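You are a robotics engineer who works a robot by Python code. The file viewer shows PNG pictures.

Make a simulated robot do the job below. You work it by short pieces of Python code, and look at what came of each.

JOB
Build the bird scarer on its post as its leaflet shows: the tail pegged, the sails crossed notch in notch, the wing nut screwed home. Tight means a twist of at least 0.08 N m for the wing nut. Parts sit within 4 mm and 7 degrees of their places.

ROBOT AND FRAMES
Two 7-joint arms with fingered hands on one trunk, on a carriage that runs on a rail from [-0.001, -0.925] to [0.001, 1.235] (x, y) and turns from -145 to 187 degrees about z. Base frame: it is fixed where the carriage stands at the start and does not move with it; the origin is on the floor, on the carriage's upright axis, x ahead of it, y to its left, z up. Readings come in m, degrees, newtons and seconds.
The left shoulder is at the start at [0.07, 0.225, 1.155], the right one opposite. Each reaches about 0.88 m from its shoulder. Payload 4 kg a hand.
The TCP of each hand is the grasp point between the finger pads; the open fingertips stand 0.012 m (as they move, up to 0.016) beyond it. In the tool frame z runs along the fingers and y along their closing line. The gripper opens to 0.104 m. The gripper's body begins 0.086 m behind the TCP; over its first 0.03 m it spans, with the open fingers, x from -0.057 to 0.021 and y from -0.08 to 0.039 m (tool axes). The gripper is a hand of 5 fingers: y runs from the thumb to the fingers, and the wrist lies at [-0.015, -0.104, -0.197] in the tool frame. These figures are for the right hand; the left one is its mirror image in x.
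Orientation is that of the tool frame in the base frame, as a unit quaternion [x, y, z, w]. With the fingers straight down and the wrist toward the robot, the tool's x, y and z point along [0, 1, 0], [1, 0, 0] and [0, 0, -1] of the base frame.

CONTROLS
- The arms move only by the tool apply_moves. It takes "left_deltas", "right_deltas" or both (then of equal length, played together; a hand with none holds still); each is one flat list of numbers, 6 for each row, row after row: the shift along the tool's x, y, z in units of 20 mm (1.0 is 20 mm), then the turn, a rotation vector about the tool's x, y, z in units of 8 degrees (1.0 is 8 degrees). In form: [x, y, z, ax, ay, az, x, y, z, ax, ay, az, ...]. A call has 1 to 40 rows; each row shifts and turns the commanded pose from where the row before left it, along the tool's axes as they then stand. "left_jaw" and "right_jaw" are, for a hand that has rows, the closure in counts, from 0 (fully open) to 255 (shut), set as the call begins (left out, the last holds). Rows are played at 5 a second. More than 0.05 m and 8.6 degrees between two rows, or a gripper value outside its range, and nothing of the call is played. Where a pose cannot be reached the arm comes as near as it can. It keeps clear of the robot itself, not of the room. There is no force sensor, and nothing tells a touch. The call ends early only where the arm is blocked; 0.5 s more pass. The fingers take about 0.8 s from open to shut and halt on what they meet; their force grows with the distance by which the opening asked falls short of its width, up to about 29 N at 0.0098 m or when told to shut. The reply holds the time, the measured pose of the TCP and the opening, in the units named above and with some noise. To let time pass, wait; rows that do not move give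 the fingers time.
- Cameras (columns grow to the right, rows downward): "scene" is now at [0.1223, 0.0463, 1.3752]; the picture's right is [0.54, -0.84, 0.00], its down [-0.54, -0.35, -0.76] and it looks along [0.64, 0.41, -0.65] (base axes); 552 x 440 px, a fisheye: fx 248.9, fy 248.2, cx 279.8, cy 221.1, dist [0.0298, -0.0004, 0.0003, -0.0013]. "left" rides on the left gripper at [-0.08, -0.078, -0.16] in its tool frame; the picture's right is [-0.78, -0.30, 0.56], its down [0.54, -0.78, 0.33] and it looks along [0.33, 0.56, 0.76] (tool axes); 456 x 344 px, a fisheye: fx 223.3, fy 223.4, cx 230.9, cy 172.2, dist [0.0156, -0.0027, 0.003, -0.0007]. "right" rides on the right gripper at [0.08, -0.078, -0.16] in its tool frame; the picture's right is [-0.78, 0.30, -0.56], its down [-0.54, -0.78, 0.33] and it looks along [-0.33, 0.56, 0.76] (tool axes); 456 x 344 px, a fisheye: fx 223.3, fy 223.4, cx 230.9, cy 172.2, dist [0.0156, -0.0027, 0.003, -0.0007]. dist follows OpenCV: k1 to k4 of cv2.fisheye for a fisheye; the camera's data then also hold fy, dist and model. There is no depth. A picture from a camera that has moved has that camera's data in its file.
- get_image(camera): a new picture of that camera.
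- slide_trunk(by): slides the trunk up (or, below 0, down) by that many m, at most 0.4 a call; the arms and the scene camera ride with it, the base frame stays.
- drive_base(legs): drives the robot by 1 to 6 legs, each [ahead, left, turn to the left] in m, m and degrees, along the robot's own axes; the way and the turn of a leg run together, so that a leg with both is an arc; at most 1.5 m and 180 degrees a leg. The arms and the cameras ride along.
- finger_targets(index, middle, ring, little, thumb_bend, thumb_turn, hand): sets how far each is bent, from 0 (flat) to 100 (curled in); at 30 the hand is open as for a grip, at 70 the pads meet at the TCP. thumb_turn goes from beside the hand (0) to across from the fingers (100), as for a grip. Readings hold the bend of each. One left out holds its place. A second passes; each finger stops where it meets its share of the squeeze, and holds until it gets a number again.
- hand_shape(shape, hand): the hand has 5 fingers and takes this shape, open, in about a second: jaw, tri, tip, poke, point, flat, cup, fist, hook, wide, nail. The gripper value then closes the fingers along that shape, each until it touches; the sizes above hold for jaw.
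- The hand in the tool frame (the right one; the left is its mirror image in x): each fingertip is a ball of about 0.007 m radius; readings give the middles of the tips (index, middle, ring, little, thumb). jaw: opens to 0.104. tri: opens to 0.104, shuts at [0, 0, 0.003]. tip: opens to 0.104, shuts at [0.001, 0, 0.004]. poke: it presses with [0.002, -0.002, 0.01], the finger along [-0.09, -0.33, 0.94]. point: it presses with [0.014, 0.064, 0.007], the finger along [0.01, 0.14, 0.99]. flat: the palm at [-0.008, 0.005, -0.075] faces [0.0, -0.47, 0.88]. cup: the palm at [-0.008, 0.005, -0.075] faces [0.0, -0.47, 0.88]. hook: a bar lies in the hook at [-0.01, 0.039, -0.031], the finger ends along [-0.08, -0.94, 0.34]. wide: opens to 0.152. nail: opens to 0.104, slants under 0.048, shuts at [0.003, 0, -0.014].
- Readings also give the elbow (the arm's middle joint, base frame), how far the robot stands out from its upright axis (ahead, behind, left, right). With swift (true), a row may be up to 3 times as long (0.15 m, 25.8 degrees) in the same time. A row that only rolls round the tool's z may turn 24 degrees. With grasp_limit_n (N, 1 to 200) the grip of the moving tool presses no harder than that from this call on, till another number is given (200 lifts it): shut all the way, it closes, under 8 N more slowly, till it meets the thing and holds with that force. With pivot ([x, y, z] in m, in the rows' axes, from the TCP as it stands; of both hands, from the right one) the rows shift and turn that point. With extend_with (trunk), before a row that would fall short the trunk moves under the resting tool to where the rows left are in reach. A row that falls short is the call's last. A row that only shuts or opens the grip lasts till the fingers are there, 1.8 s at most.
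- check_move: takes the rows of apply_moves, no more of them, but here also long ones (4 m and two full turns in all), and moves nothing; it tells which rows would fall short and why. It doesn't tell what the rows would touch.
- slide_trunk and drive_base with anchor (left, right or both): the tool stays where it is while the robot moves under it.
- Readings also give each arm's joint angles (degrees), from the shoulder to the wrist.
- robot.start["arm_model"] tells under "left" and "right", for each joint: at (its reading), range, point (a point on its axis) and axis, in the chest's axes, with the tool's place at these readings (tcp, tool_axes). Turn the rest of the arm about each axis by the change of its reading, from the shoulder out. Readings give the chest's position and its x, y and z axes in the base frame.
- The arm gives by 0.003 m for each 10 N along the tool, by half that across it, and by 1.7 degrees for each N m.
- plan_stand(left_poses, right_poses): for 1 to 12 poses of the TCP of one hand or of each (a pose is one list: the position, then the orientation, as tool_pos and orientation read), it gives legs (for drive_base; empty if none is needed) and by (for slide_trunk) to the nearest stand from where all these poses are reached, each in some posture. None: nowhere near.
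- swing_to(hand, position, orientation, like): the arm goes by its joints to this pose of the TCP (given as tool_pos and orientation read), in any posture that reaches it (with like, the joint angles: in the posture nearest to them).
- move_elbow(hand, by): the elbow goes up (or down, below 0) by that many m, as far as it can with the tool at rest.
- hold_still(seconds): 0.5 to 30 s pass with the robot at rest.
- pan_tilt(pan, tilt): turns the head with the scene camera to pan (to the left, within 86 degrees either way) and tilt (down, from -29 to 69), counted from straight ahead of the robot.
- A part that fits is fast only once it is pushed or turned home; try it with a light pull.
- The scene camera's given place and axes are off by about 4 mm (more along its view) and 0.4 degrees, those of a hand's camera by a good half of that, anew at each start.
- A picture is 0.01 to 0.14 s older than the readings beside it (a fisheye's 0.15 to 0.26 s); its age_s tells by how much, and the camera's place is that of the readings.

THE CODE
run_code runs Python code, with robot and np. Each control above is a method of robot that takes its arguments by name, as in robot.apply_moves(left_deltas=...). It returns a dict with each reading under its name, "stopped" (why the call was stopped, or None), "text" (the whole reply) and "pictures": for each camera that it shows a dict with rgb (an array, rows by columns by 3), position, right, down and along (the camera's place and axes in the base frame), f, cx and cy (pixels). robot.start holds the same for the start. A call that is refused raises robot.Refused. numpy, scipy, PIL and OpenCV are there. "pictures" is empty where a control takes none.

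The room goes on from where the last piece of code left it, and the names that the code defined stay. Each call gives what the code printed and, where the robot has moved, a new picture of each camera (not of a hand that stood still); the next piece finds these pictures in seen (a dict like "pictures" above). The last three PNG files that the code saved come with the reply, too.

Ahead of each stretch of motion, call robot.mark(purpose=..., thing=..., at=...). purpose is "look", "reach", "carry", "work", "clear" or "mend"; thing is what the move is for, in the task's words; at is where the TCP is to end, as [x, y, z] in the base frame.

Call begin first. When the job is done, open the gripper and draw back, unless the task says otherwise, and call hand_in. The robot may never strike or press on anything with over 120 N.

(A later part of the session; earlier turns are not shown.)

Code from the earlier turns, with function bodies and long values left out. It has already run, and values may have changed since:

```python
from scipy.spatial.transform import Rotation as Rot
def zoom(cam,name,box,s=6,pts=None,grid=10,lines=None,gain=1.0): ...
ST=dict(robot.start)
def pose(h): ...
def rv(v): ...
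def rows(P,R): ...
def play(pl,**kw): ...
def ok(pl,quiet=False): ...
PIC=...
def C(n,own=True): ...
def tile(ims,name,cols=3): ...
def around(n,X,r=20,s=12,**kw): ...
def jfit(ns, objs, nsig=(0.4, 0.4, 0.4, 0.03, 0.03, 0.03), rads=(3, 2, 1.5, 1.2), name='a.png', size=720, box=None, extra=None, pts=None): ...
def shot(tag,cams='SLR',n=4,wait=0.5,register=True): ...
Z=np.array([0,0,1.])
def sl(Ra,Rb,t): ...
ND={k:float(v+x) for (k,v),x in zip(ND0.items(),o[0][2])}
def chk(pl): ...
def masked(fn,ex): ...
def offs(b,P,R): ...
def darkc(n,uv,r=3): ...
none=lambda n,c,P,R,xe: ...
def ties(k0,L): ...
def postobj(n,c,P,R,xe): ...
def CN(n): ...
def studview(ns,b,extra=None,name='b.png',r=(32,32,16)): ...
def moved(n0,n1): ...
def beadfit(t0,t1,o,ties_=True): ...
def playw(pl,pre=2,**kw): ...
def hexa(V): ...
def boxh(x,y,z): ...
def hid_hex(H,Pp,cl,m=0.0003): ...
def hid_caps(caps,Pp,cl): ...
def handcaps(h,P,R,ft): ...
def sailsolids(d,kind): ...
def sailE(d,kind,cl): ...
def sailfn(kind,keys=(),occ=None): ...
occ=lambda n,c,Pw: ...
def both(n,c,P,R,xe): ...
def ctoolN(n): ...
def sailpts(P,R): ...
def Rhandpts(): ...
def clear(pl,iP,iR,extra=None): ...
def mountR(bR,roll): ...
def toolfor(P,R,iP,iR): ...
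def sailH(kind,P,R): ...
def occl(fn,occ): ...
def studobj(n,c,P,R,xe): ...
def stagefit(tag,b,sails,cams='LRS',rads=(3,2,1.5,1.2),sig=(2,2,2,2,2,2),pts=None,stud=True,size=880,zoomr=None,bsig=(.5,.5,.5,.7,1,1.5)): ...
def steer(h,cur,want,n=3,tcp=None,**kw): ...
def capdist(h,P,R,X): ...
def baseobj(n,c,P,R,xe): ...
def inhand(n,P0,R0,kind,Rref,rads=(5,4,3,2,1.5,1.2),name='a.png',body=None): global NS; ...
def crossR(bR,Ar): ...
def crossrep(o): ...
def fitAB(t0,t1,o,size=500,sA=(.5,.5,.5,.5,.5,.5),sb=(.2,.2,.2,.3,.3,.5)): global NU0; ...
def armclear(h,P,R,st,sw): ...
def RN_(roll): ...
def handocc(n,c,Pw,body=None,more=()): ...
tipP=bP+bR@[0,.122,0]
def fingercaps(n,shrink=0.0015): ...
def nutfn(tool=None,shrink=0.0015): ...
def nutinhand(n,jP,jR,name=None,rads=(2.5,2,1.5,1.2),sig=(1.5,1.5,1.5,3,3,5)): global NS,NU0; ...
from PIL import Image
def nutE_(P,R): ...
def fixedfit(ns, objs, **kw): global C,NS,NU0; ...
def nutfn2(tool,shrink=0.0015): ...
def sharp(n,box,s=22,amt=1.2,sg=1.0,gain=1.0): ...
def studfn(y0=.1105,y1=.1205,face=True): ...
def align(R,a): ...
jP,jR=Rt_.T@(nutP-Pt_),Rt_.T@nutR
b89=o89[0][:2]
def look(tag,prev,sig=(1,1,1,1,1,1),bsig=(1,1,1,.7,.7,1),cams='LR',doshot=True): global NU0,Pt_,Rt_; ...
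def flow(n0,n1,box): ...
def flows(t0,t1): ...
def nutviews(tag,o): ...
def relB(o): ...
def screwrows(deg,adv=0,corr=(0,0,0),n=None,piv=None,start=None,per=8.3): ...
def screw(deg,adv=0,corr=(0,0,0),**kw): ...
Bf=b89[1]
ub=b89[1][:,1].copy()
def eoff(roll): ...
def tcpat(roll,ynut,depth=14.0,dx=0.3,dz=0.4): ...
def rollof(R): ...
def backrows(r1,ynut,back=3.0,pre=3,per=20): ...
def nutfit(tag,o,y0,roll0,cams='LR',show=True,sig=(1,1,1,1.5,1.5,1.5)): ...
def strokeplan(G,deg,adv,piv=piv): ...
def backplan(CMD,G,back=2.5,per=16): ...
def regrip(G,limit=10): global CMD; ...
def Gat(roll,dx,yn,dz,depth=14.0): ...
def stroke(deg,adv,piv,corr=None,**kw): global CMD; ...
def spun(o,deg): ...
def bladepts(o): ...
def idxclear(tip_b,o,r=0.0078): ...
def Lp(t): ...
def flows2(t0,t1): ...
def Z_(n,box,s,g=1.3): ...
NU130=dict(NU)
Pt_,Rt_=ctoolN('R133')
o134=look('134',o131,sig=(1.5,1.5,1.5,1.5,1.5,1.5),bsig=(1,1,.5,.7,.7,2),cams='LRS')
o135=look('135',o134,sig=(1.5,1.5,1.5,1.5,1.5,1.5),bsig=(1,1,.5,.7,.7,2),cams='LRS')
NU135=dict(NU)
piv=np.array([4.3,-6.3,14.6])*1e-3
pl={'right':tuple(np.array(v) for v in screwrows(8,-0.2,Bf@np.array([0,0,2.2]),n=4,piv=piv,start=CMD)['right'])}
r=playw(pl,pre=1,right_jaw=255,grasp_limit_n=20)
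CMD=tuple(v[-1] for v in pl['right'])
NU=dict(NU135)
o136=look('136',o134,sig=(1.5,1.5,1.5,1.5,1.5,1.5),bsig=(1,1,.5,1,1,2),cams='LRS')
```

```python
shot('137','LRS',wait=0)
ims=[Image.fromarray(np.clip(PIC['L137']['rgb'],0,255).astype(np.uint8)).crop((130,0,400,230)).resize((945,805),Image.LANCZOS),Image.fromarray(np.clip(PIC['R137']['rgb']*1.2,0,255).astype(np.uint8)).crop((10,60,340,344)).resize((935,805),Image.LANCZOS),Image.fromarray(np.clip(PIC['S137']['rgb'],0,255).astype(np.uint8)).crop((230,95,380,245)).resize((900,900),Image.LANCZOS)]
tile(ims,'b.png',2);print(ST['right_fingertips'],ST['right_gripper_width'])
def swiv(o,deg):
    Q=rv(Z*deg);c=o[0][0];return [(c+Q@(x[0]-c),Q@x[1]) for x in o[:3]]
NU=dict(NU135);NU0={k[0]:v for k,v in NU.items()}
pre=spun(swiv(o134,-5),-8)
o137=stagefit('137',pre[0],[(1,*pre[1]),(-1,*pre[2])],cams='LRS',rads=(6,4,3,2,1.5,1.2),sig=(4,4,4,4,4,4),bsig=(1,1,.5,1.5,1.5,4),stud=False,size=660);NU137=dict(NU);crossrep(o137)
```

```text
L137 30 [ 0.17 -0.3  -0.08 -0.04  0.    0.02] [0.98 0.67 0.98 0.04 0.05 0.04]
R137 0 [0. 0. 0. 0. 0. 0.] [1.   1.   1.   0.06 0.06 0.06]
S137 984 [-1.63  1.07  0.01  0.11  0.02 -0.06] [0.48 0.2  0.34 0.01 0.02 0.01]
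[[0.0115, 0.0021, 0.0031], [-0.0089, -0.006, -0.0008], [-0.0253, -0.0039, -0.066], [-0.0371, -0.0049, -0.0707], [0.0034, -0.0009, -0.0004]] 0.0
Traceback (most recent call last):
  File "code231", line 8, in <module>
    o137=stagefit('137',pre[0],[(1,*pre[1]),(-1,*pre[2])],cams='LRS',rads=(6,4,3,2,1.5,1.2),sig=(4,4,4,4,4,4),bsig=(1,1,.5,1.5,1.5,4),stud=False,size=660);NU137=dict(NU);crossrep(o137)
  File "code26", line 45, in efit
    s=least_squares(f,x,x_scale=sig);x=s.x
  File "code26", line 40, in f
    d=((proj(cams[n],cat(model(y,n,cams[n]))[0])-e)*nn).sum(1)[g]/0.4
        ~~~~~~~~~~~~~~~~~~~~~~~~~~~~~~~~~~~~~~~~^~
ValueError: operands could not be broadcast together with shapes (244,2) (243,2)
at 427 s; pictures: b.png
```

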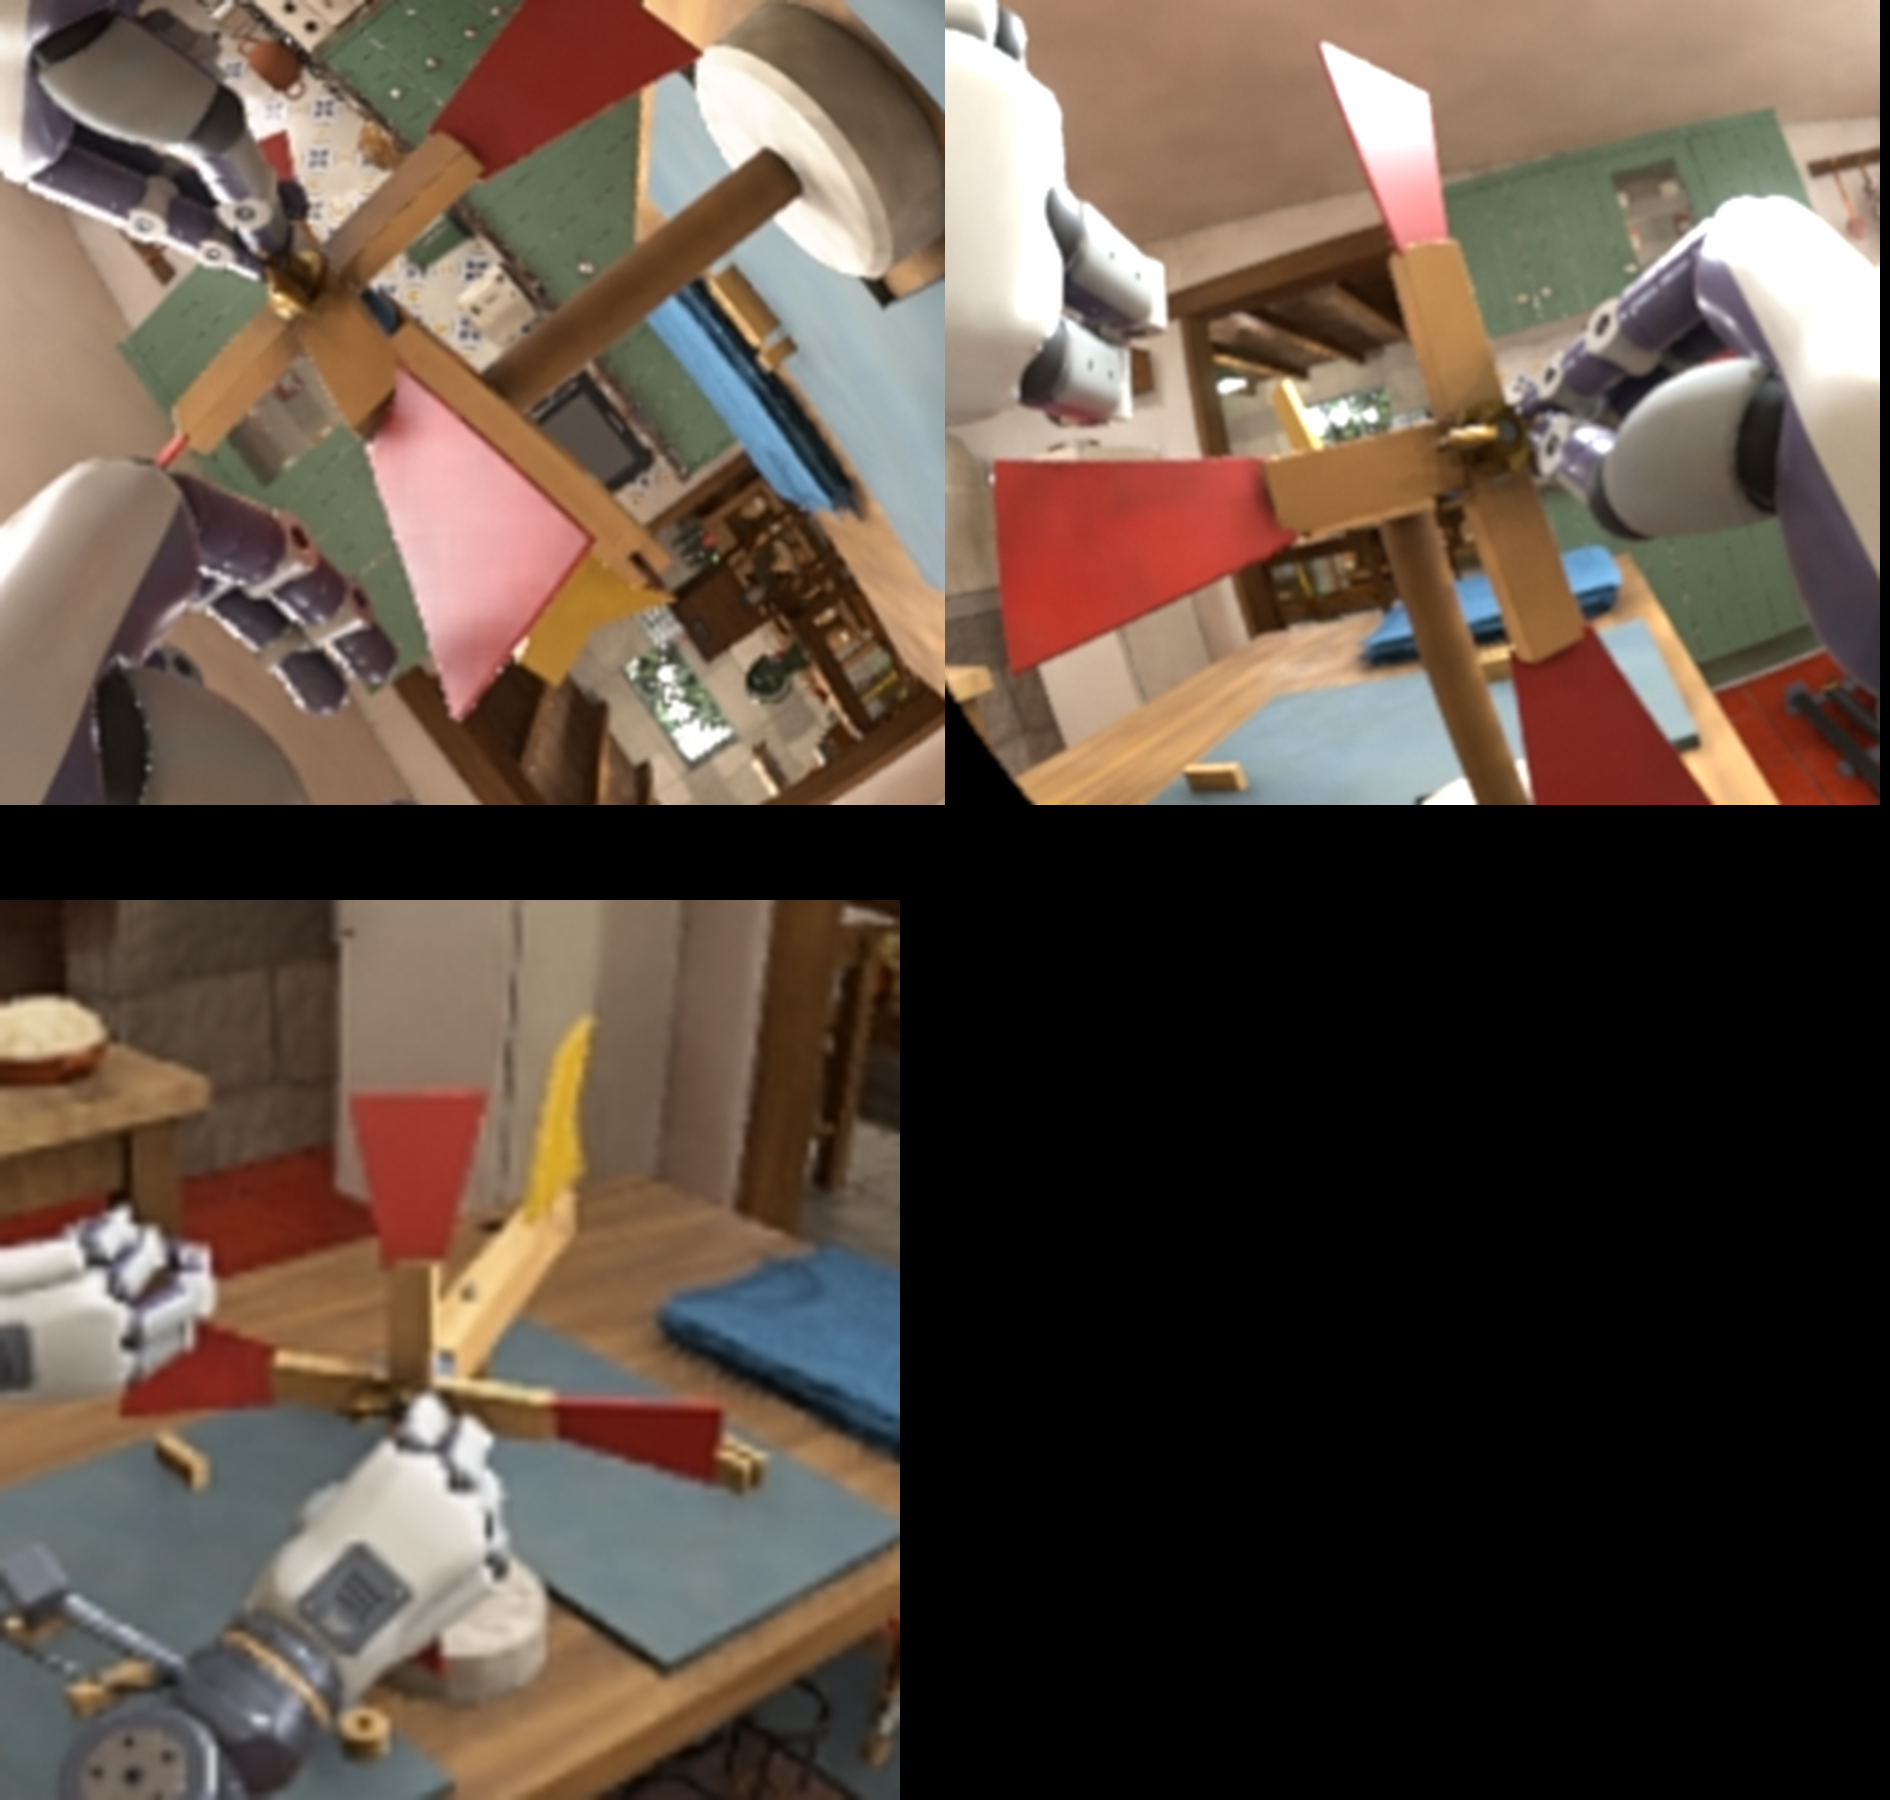

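```python
import itertools
def tryfit(tag,cands,cams,nu,**kw):
    global NU0
    for pre in cands:
        NU0={k[0]:v for k,v in nu.items()}
        try: return stagefit(tag,pre[0],[(1,*pre[1]),(-1,*pre[2])],cams=cams,stud=False,**kw)
        except ValueError as e: print('retry')
def nod(o,deg):
    Q=rv(o[0][1][:,0]*deg);c=o[0][0];return [(c+Q@(x[0]-c),Q@x[1]) for x in o[:3]]
nu=dict(NU135)
o137=tryfit('137',[spun(nod(swiv(o134,a),1.0),b_) for a,b_ in ((-4,-6),(-4.3,-6.2),(-3.8,-5.5),(-4.5,-5))],'LRS',nu,rads=(5,4,3,2,1.5,1.2),sig=(3,3,3,3,3,3),bsig=(1,1,.5,1.5,1.5,3),size=660);NU137=dict(NU);crossrep(o137)
Pt_,Rt_=ctoolN('R137');print('axis pt in tool',Rt_.T@(o137[2][0]+o137[0][1]@[0,.0067,.0005]-Pt_)*1000)
```

```text
L137 227 / 259 med 0.28;  R137 221 / 243 med 0.23;  S137 271 / 276 med 0.21;
 nuis {'L137': [2.5, -2.8, 3.0, 0.2, 0.2, 0.6], 'R137': [5.8, -5.7, 1.0, -0.1, -0.1, 0.1], 'S137': [2.2, -0.5, -0.1, -0.0, -0.0, 0.0]}
 pose [0.6469 0.4326 1.0346] [ 3.16  1.8  32.77] []
 pose [0.5937 0.5168 1.039 ] [-88.55   0.89  34.47] []
 pose [0.5924 0.518  1.0391] [-27.56 -86.93 -27.49] []
 pose [0.6466 0.4347 0.824 ] [0.01 0.03 0.  ] [-0.4]
sail 0 centre in body mm [ 0.72 99.71 -1.06] normal lean x,z [-1.72 -1.76] long axis deg 0.82 world -0.89
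sail 1 centre in body mm [  0.26 101.42  -1.05] normal lean x,z [-2.22 -0.5 ] long axis deg 90.28 world 86.93
B in A frame mm [-0.41 -0.07  1.73] cross angle -89.44 lean [-0.48 -1.27]
axis pt in tool [12.8866 -8.5216 17.1839]
at 427 s; pictures: a.png
```

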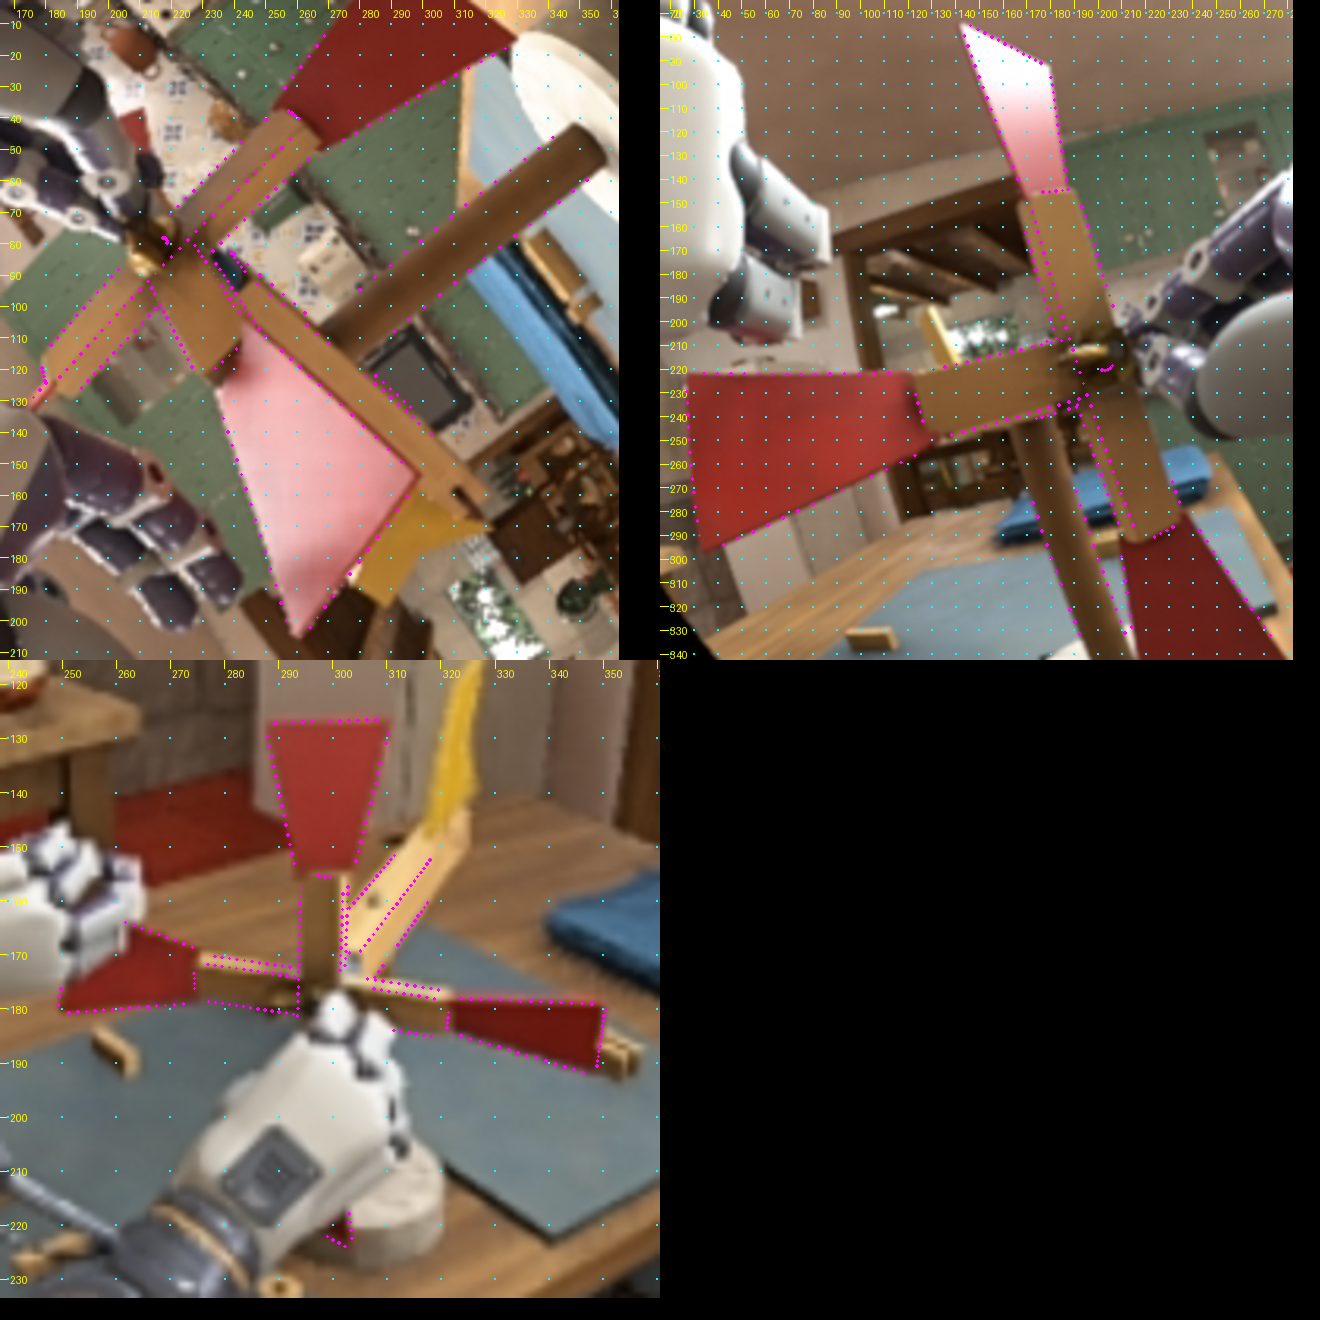

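```python
import inspect
Pn,Rn=nutfit('137',o137,6.5,7)
ims=[around(k+'137',Pn,r,s,g) for k,r,s,g in (('R',90,900,1.0),('L',70,900,1.0))] if False else None
print(jP,np.round(jR,3))
```

```text
L137 92 / 105 med 0.37;  R137 89 / 112 med 0.48;
 nuis {'L137': [-0.1, -0.0, -0.3, 0.0, -0.0, -0.0], 'R137': [0.1, -0.0, 0.3, -0.0, -0.0, 0.0]}
 pose [0.5895 0.5216 1.0405] [-87.98  -7.99  35.54] []
nut from B centre [-0.49  4.67  1.1 ] lean [-3.1 -1.3] wing roll 8.0 | in tool [12.8 -7.7 19.2] [  0.7   0.5 -33.1]
[ 0.0009 -0.0047  0.0142] [[ 0.993  0.112 -0.032]
 [ 0.114 -0.991  0.071]
 [-0.024 -0.075 -0.997]]
at 427 s; pictures: b.png
```

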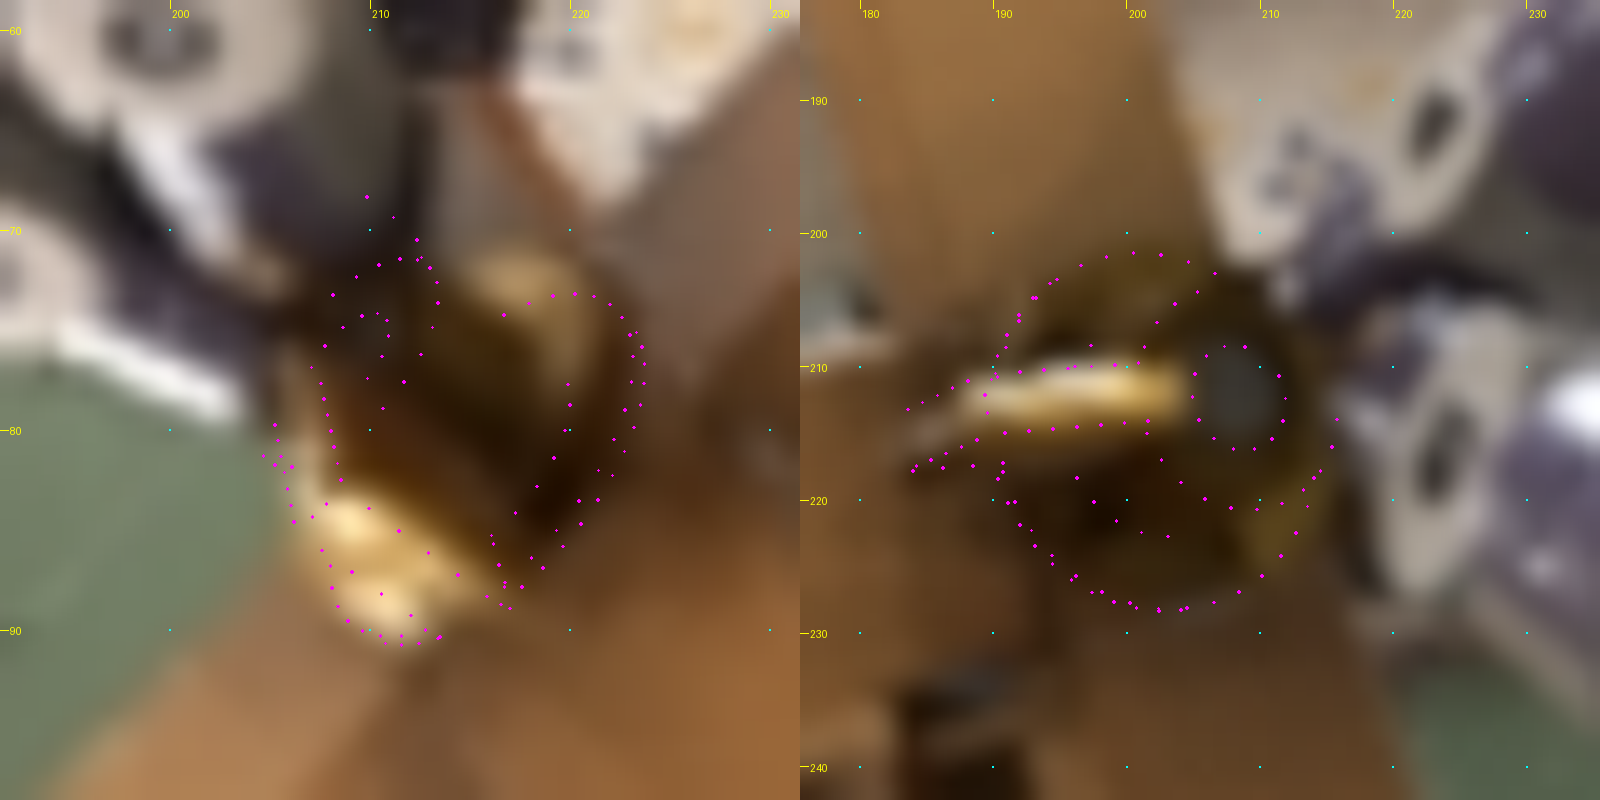

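```python
tile([zoom(C('R137'),None,(0,0,456,344),2.1,gain=1.2),zoom(C('L137'),None,(0,0,456,344),2.1,gain=1.2)],'a.png',2)
tile([around('R137',Pn,70,7,gain=1.4),around('L137',Pn,70,7,gain=1.4)],'b.png',2)
print(ST['text'][:1500])
```

```text
t: 424.3
left_tool_pos: [0.7212, 0.593, 1.0857]
left_orientation: [0.602, -0.322, 0.648, 0.336]
left_gripper_width: 0.0301
left_shape: tri
left_bend: [58.0, 58.0, 95.0, 96.0, 59.0, 100.0]
left_fingertips: [[-0.0081, 0.0231, 0.0036], [0.0085, 0.0224, 0.0044], [0.0254, -0.0072, -0.0557], [0.0358, -0.0075, -0.0622], [0.0001, -0.023, 0.0029]]
left_joint angles: [68.7, -2.2, -16.0, 32.7, 100.0, -54.0, -172.0]
left_elbow: [0.4442, 1.0101, 1.0505]
right_tool_pos: [0.5724, 0.5229, 1.0368]
right_orientation: [0.716, -0.037, 0.431, 0.547]
right_gripper_width: 0.0
right_shape: tri
right_bend: [71.0, 74.0, 100.0, 100.0, 71.0, 100.0]
right_fingertips: [[0.0115, 0.0021, 0.0031], [-0.0089, -0.006, -0.0008], [-0.0253, -0.0039, -0.066], [-0.0371, -0.0049, -0.0707], [0.0034, -0.0009, -0.0004]]
right_joint angles: [44.9, -1.4, -40.9, 61.8, -88.2, -85.6, 129.7]
right_elbow: [0.1848, 0.6844, 0.9273]
trunk travel left (down, up): [-0.65, 0.29]
robot x, y, heading: [-0.0006, 1.0112, -28.5]
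stands out: [1.13, 0.319, 0.448, 1.963]
chest position: [0.0006, 1.0132, 1.1557]
chest axes: [[0.8814, -0.4725, -0.0002], [0.4725, 0.8814, 0.0], [0.0002, -0.0001, 1.0]]
head pan, tilt: [-8.0, 38.1]
at 427 s; pictures: a.png, b.png
```

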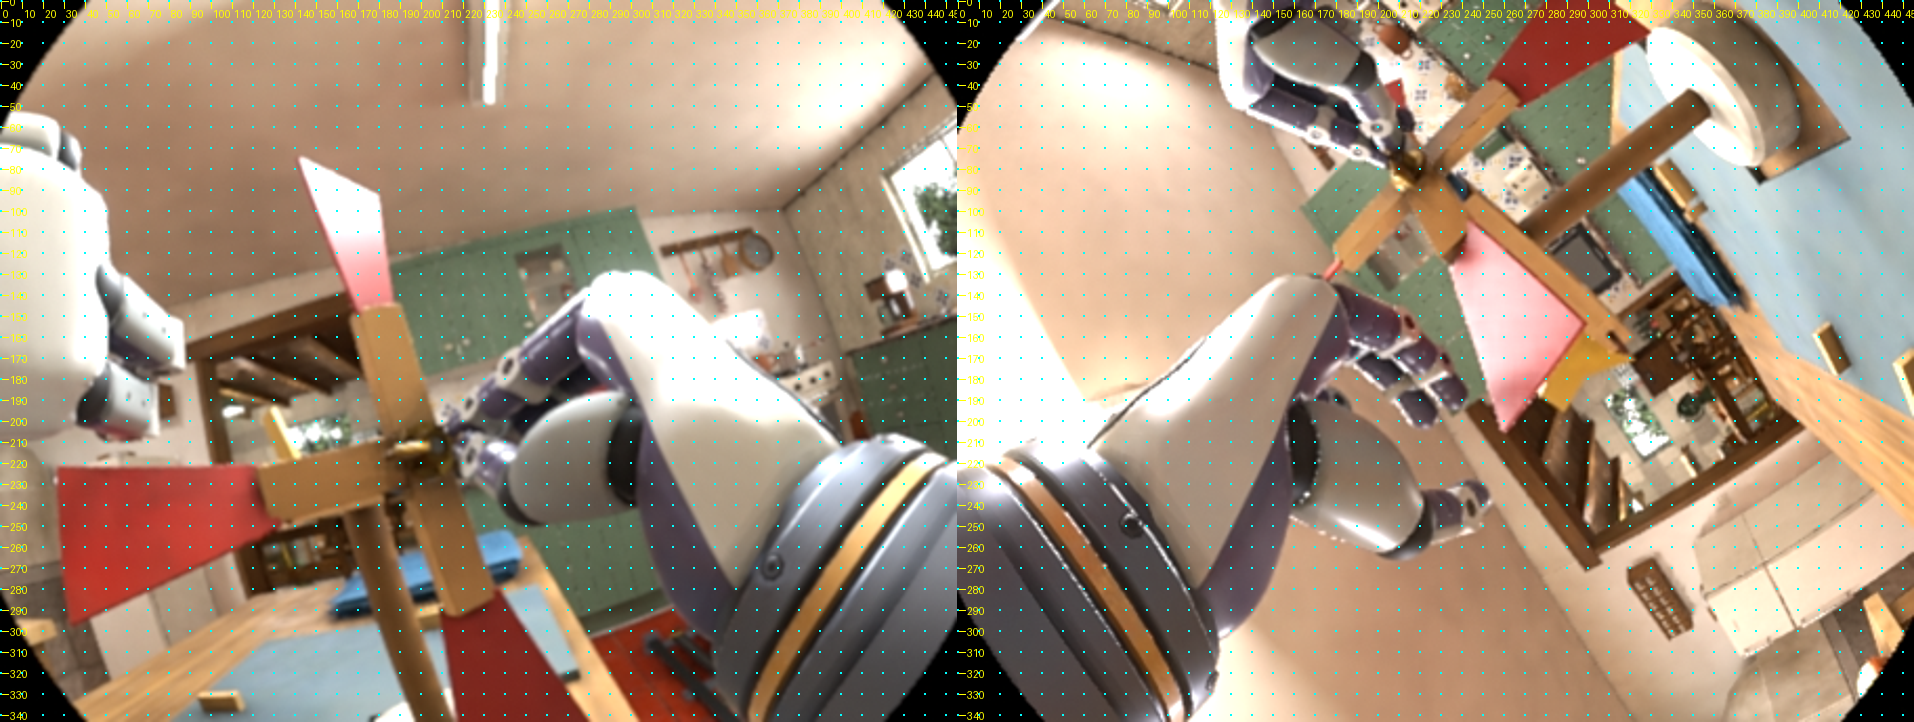

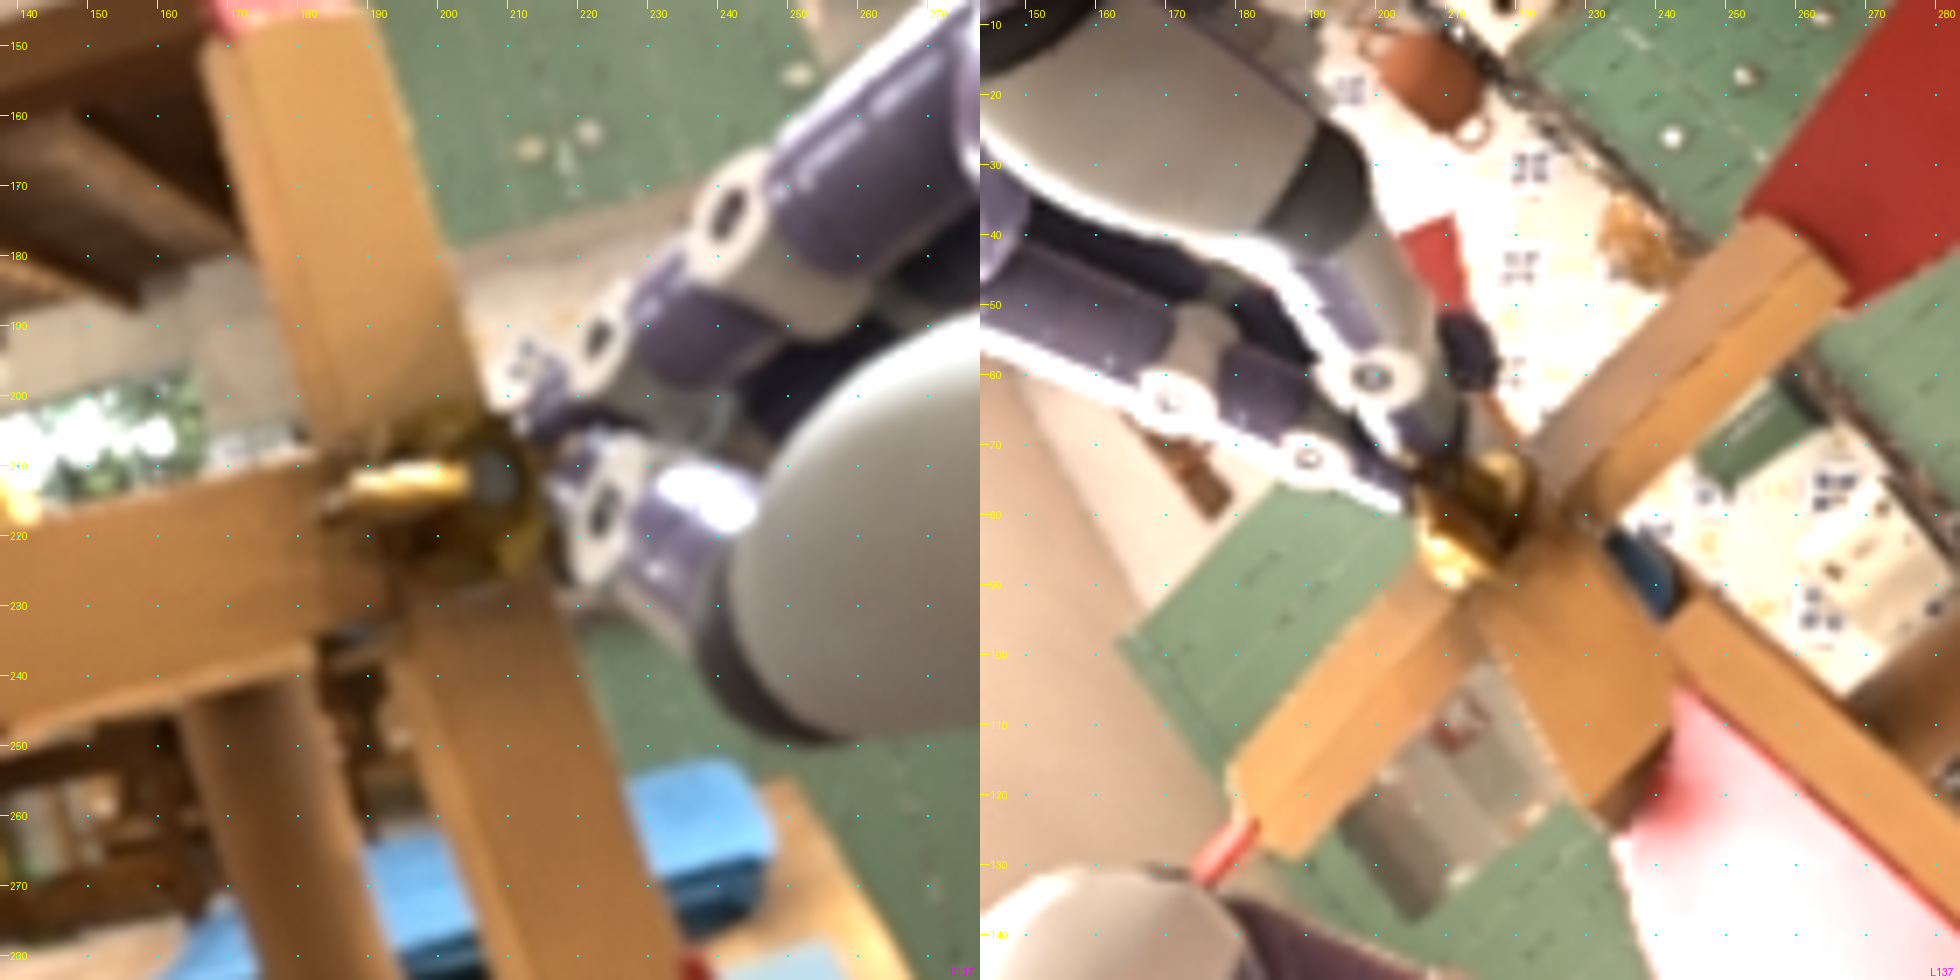

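```python
print(ND); 
for t in ['130','131','132','133','134','135','136','137']:
    if 'R'+t in PIC:
        s=PIC['R'+t]['st'];print(t,s['t'],np.round(s['right_tool_pos'],4),round(rollof(Rot.from_quat(s['right_orientation']).as_matrix()),1),s['right_gripper_width'],np.round(np.array(s['right_fingertips'])[[0,1,4]]*1000,1).tolist())
for nm in ['o133','o134','o135','o136','o137']:
    if nm in globals():
        o=globals()[nm];print(nm,[ (np.round(x[0],4).tolist(),np.round(Rot.from_matrix(x[1]).as_euler('xyz',degrees=True),1).tolist()) for x in o])
print(Bf,ub,b89[0])
```

```text
{'rf': 12.203394495366862, 'hf': 1.0017647244749497, 'rh': 7.30974797255631, 'hh': 12.074982135390883, 'ro': 3.431186430703066, 'w0': 6.999880774602044, 'w1': 20.54723148964752, 'wz0': 4.361082195864312, 'wz1': 17.545866083779167, 'wt': 1.8055110754296835}
130 405.8 [0.5722 0.5269 1.0382] 25.0 0.0082 [[7.7, 9.0, 3.3], [-8.6, 10.2, 4.1], [-0.2, -11.6, 3.2]]
131 410.9 [0.5798 0.5278 1.0406] -150.9 0.0591 [[8.9, 37.1, 3.9], [-9.2, 36.5, 3.4], [0.0, -38.1, 3.4]]
132 413.8 [0.5791 0.5302 1.0411] -151.0 0.0093 [[9.3, 8.4, 4.4], [-9.1, 7.6, 2.5], [-0.4, -13.7, 2.2]]
133 416.7 [0.5797 0.5296 1.0403] -86.9 0.0056 [[9.2, 9.1, 5.7], [-9.0, 6.9, 3.3], [-0.2, -12.3, 1.7]]
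134 419.4 [0.5747 0.5262 1.0425] -30.9 0.0059 [[8.9, 8.8, 4.5], [-9.3, 6.1, 3.5], [0.4, -12.2, 2.6]]
135 422.2 [0.5723 0.5246 1.0371] 32.9 0.0072 [[8.4, 6.1, 3.1], [-7.4, 8.7, 3.8], [-3.2, -12.7, 2.1]]
136 424.3 [0.5724 0.5229 1.0368] 41.2 0.0 [[11.5, 2.1, 3.1], [-8.9, -6.0, -0.8], [3.4, -0.9, -0.4]]
137 424.3 [0.5724 0.5229 1.0368] 41.2 0.0 [[11.5, 2.1, 3.1], [-8.9, -6.0, -0.8], [3.4, -0.9, -0.4]]
o133 [([0.6468, 0.4336, 1.0344], [0.4, -0.6, 36.3]), ([0.585, 0.5163, 1.0343], [-89.2, -4.3, 36.0]), ([0.5848, 0.5159, 1.0343], [89.5, -84.2, -142.7]), ([0.6456, 0.4348, 0.824], [0.0, -0.0, -0.0])]
o134 [([0.6459, 0.4328, 1.0345], [1.6, -0.3, 35.8]), ([0.5854, 0.5151, 1.0369], [-88.7, -3.2, 35.8]), ([0.5852, 0.5157, 1.0367], [72.6, -85.3, -125.7]), ([0.647, 0.4352, 0.824], [0.0, 0.0, 0.0])]
o135 [([0.6467, 0.4327, 1.0347], [0.4, -1.3, 36.1]), ([0.5859, 0.5132, 1.0348], [-90.3, -4.2, 36.8]), ([0.585, 0.5151, 1.0342], [87.8, -84.7, -140.4]), ([0.6464, 0.435, 0.824], [0.0, -0.0, -0.0])]
o136 [([0.6463, 0.4324, 1.0349], [1.8, 1.1, 31.9]), ([0.5868, 0.5161, 1.0376], [-87.7, -1.6, 38.9]), ([0.5853, 0.512, 1.0392], [83.5, -85.5, -134.6]), ([0.6462, 0.4357, 0.824], [-0.0, 0.1, -0.0])]
o137 [([0.6469, 0.4326, 1.0346], [3.2, 1.8, 32.8]), ([0.5937, 0.5168, 1.039], [-88.6, 0.9, 34.5]), ([0.5924, 0.518, 1.0391], [-27.6, -86.9, -27.5]), ([0.6466, 0.4347, 0.824], [0.0, 0.0, 0.0])]
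[[ 0.8118 -0.5839 -0.0029]
 [ 0.5834  0.8113 -0.0386]
 [ 0.0249  0.0296  0.9993]] [-0.5839  0.8113  0.0296] [0.645  0.4354 1.0335]
at 427 s; pictures: none, as the robot has not moved
```

```python
b=o137[0];Pt_,Rt_=ctoolN('R137');P,R=pose('right')
print('reading-true',np.round(b[1].T@(P-Pt_)*1000,1),np.round(Rot.from_matrix(R@Rt_.T).as_rotvec(degrees=True),1))
nb=b[1].T@(Pn-b[0]);print('nut in body',np.round(nb*1000,1),'B in body',np.round(b[1].T@(o137[2][0]-b[0])*1000,1), 'B in body 135',np.round(o135[0][1].T@(o135[2][0]-o135[0][0])*1000,1))
Bf=Rot.from_euler('xyz',[1.8,-0.5,33.0],degrees=True).as_matrix();ub=Bf[:,1].copy();AX=-ub
Nw=b[0]+Bf@[0,nb[1],0.0005];print(Nw,Pn)
Rg=RN_(8);Pg=Nw-Rg@np.array([0.0,-0.001,0.0135+0.0025])+Bf@np.array([-0.7,-1.7,1])*1e-3
print('shift in body axes',np.round(Bf.T@(Pg-P)*1000,1))
Ps=[P,P,P+ub*0.001];Rs=[R,R,R]
for t in (0.2,0.5,0.8,1.0): Ps.append(P+(Pg-P)*t+ub*0.001*(1-t));Rs.append(sl(R,Rg,t))
pl={'right':(np.array(Ps),np.array(Rs))};print(ok(pl))
print(np.round(rows(*pl['right']),2))
```

```text
reading-true [ 1.9 -8.4 -1.1] [ 0.1 -0.1  0.2]
nut in body [ -0.2 106.1   0. ] B in body [  0.3 101.4  -1. ] B in body 135 [ -1.4 103.   -1.2]
[0.5891 0.5215 1.0384] [0.5895 0.5216 1.0405]
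shift in body axes [12.4  4.1  3.8]
right 6 rows ok
True
[[ 0.    0.    0.    0.    0.    0.  ]
 [ 0.   -0.   -0.05  0.    0.    0.  ]
 [ 0.12 -0.05 -0.03 -0.02 -0.05 -0.83]
 [ 0.19 -0.06 -0.04 -0.03 -0.08 -1.24]
 [ 0.19 -0.02 -0.04 -0.03 -0.08 -1.24]
 [ 0.13  0.01 -0.03 -0.02 -0.05 -0.83]]
at 427 s; pictures: scene
```

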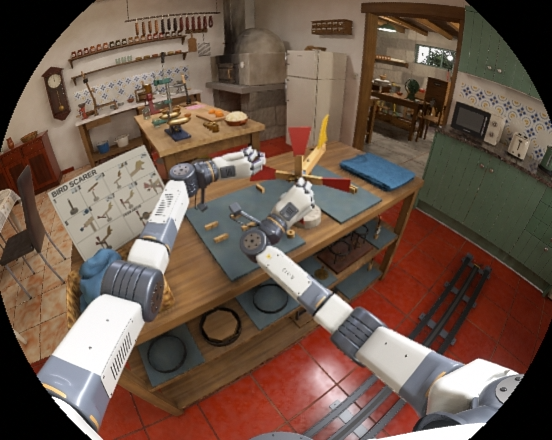

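```python
print([k for k in PIC if k[1:] in('130','131','132','133','134','135','136','137')])
ims=[Z_(n,(230,10,430,130),4.8,1.1) for n in ('L135','L137')]
a=PIC['L135']['rgb'].astype(float);c=PIC['L137']['rgb'].astype(float)
d=np.clip(128+2*(c-a),0,255).astype(np.uint8)
ims.append(Image.fromarray(d).crop((230,10,430,130)).resize((960,576),Image.BICUBIC))
ims.append(Image.fromarray(d).crop((150,40,350,160)).resize((960,576),Image.BICUBIC))
tile(ims,'a.png',2)
```

```text
['L130', 'R130', 'S130', 'L131', 'R131', 'L132', 'R132', 'L133', 'R133', 'L134', 'R134', 'S134', 'L135', 'R135', 'S135', 'L136', 'R136', 'S136', 'L137', 'R137', 'S137']
at 427 s; pictures: a.png
```

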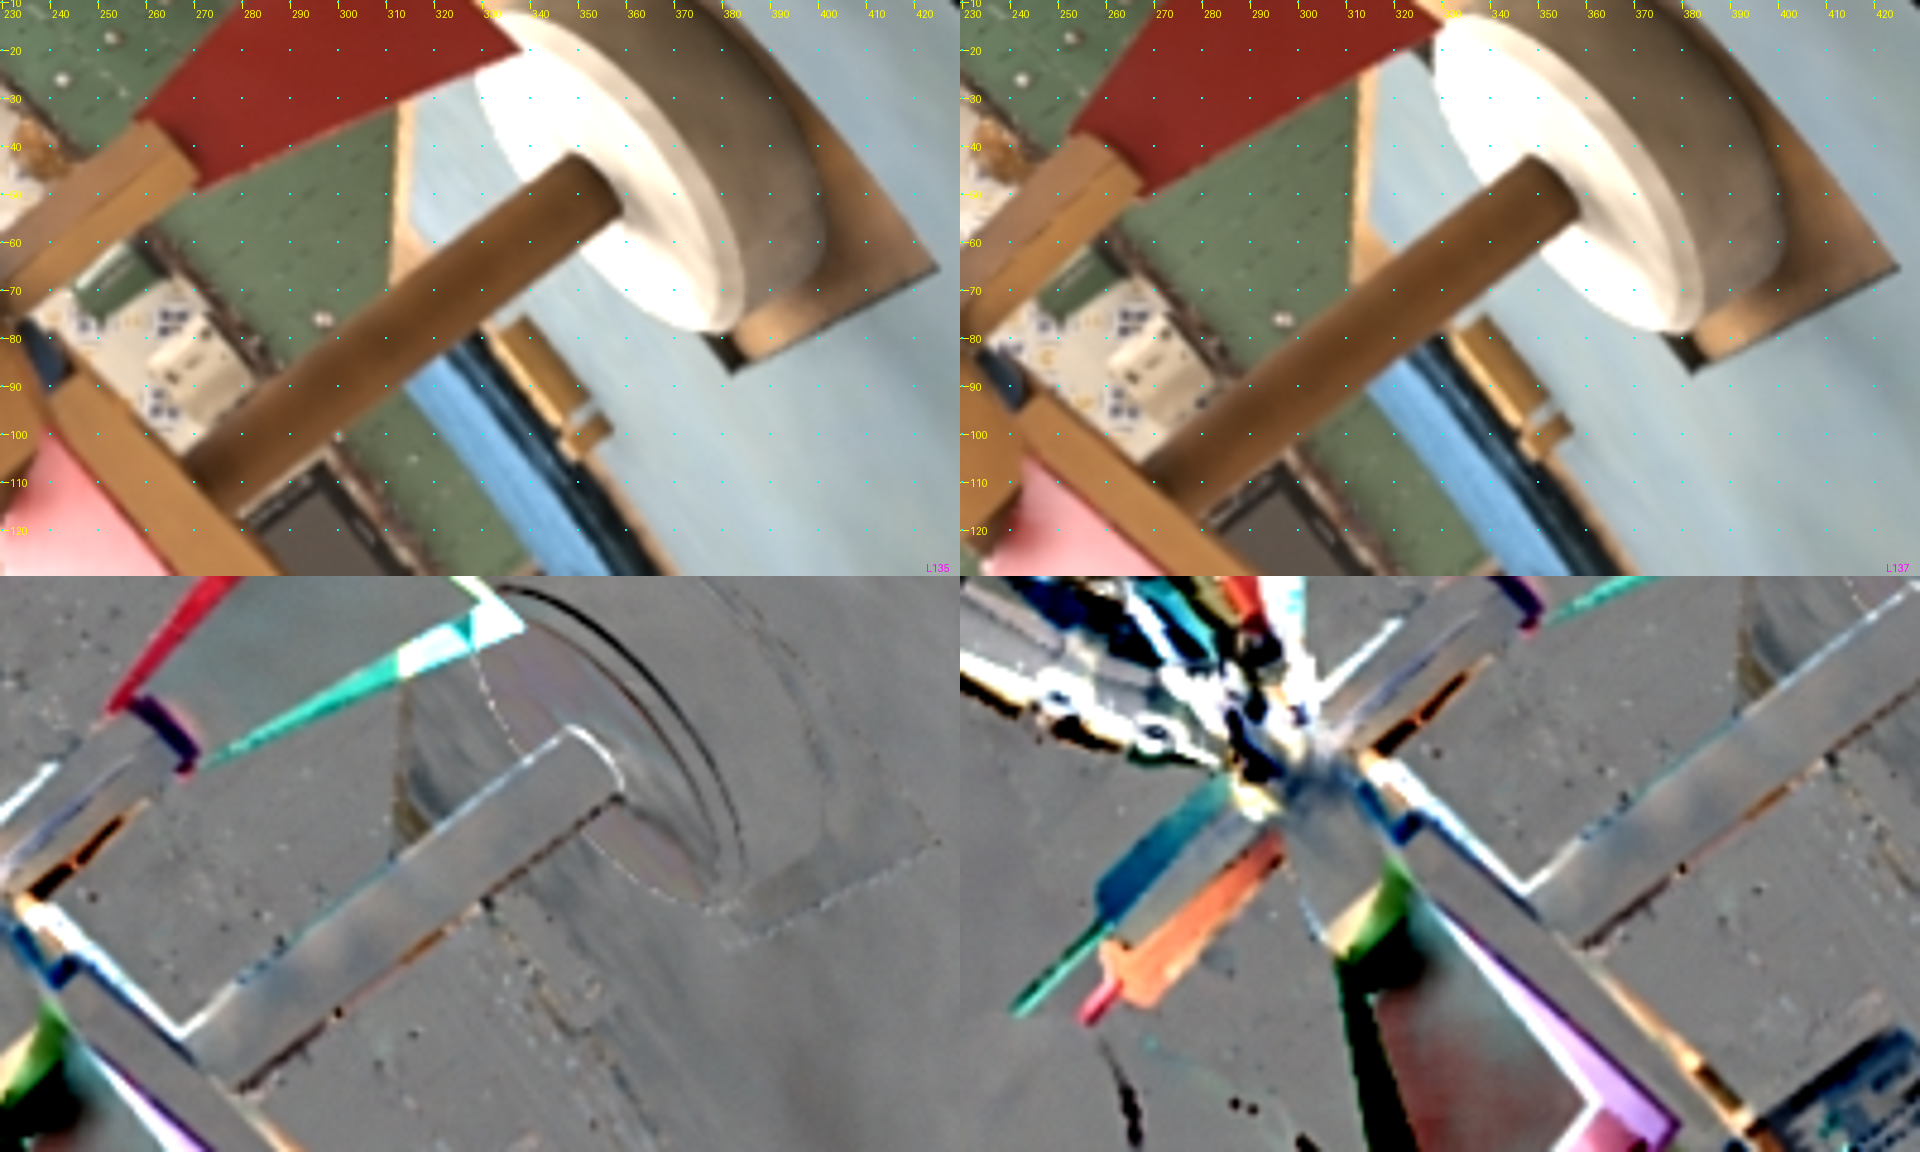

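```python
robot.mark(purpose='mend',thing='wing nut',at=Pg.tolist())
r=play(pl,right_jaw=108);print(r['stopped'])
shot('138','SLR')
cands=[[(b[0],Bf),(b[0]+Bf@[0,.102,0],Bf@o135[0][1].T@o135[1][1]),(b[0]+Bf@[0,.102,0],Bf@o135[0][1].T@o135[2][1])]]
tile([Z_('R138',(100,100,300,300),4.8,1.2),Z_('L138',(150,0,350,200),4.8,1.2)],'c.png',2)
flows2('135','138');flows2('137','138')
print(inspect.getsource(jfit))
```

```text
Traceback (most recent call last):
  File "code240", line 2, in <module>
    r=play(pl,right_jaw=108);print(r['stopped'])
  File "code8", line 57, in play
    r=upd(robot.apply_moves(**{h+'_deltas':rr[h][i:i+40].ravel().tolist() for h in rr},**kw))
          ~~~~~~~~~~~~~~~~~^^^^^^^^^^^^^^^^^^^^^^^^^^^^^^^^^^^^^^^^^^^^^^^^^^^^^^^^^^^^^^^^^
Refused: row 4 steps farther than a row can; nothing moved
at 427 s; pictures: scene
```

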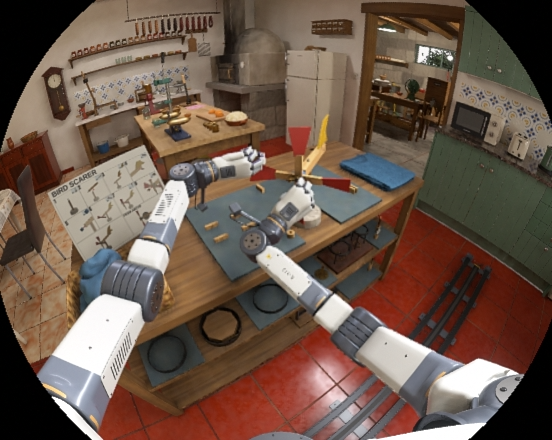

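```python
Ps=[P,P,P+ub*0.001];Rs=[R,R,R]
for t in (0.14,0.38,0.62,0.86,1.0): Ps.append(P+(Pg-P)*t+ub*0.001*(1-t));Rs.append(sl(R,Rg,t))
pl={'right':(np.array(Ps),np.array(Rs))}
robot.mark(purpose='mend',thing='wing nut',at=Pg.tolist())
r=play(pl,right_jaw=108);print(r['stopped'])
shot('138','SLR')
tile([Z_('R138',(100,100,300,300),4.8,1.2),Z_('L138',(150,0,350,200),4.8,1.2)],'c.png',2)
flows2('135','138');flows2('137','138')
```

```text
right at [0.5803 0.534  1.0415] err mm [-0.3  1.1  0.6] deg [ 0.   0.2 -0.1] w 0.0594 q [ 43.   7. -47.  70. -90. -74. 102.]
None
S138 980 [-1.26  1.07 -0.21  0.1   0.01 -0.06] [0.47 0.2  0.36 0.01 0.02 0.01]
L138 52 [ 0.09 -1.08 -0.48 -0.01 -0.   -0.01] [0.97 0.82 0.97 0.04 0.05 0.04]
R138 35 [ 0.06  0.25 -0.   -0.03  0.   -0.03] [0.99 0.96 0.98 0.04 0.04 0.04]
[('lower blade', array([ -0.2 , -11.14], dtype=float32)), ('far blade', array([11.25,  6.37], dtype=float32)), ('post', array([-0.18, -0.09], dtype=float32)), ('bg2', array([-0.1 ,  0.02], dtype=float32))]
[('lower blade', array([ 0.01, -5.4 ], dtype=float32)), ('far blade', array([ 6.4 , -3.72], dtype=float32)), ('post', array([-0.58, -0.57], dtype=float32)), ('bg2', array([-0.2 , -0.17], dtype=float32))]
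    k0=len(x0);x0+=[0]*6*len(ns);sg+=[v for n in ns for v in NS.get(n[0],nsig)]
    xi=np.array(x0,float)
    for i,n in enumerate(ns): xi[k0+6*i:k0+6*i+6]=NU0.get(n[0],0)
    with contextlib.redirect_stdout(b_): x=efit(m,xi,cams,sg,rads=rads,pts=pf,prior=x0)
    print(b_.getvalue().strip().split('\n')[-1])
    if name: tile([draw(cams[n],m(x,n,cams[n]),size=size,box=(box or {}).get(n)) for n in ns if m(x,n,cams[n])],name,2)
    print(' nuis',{n:np.round(x[k0+6*i:k0+6*i+6],1).tolist() for i,n in enumerate(ns)});global NU;NU={n:x[k0+6*i:k0+6*i+6] for i,n in enumerate(ns)}
    out=[]
    for o,(a,b) in zip(objs,sl):
        P,R=PR6(x[a:a+6],o[0],o[1]);print(' pose',P,np.round(Rot.from_matrix(R).as_euler('xyz',degrees=True),2),np.round(x[a+6:b],1));out.append((P,R,x[a+6:b]))
    return out
at 430 s; pictures: scene, right, c.png
```

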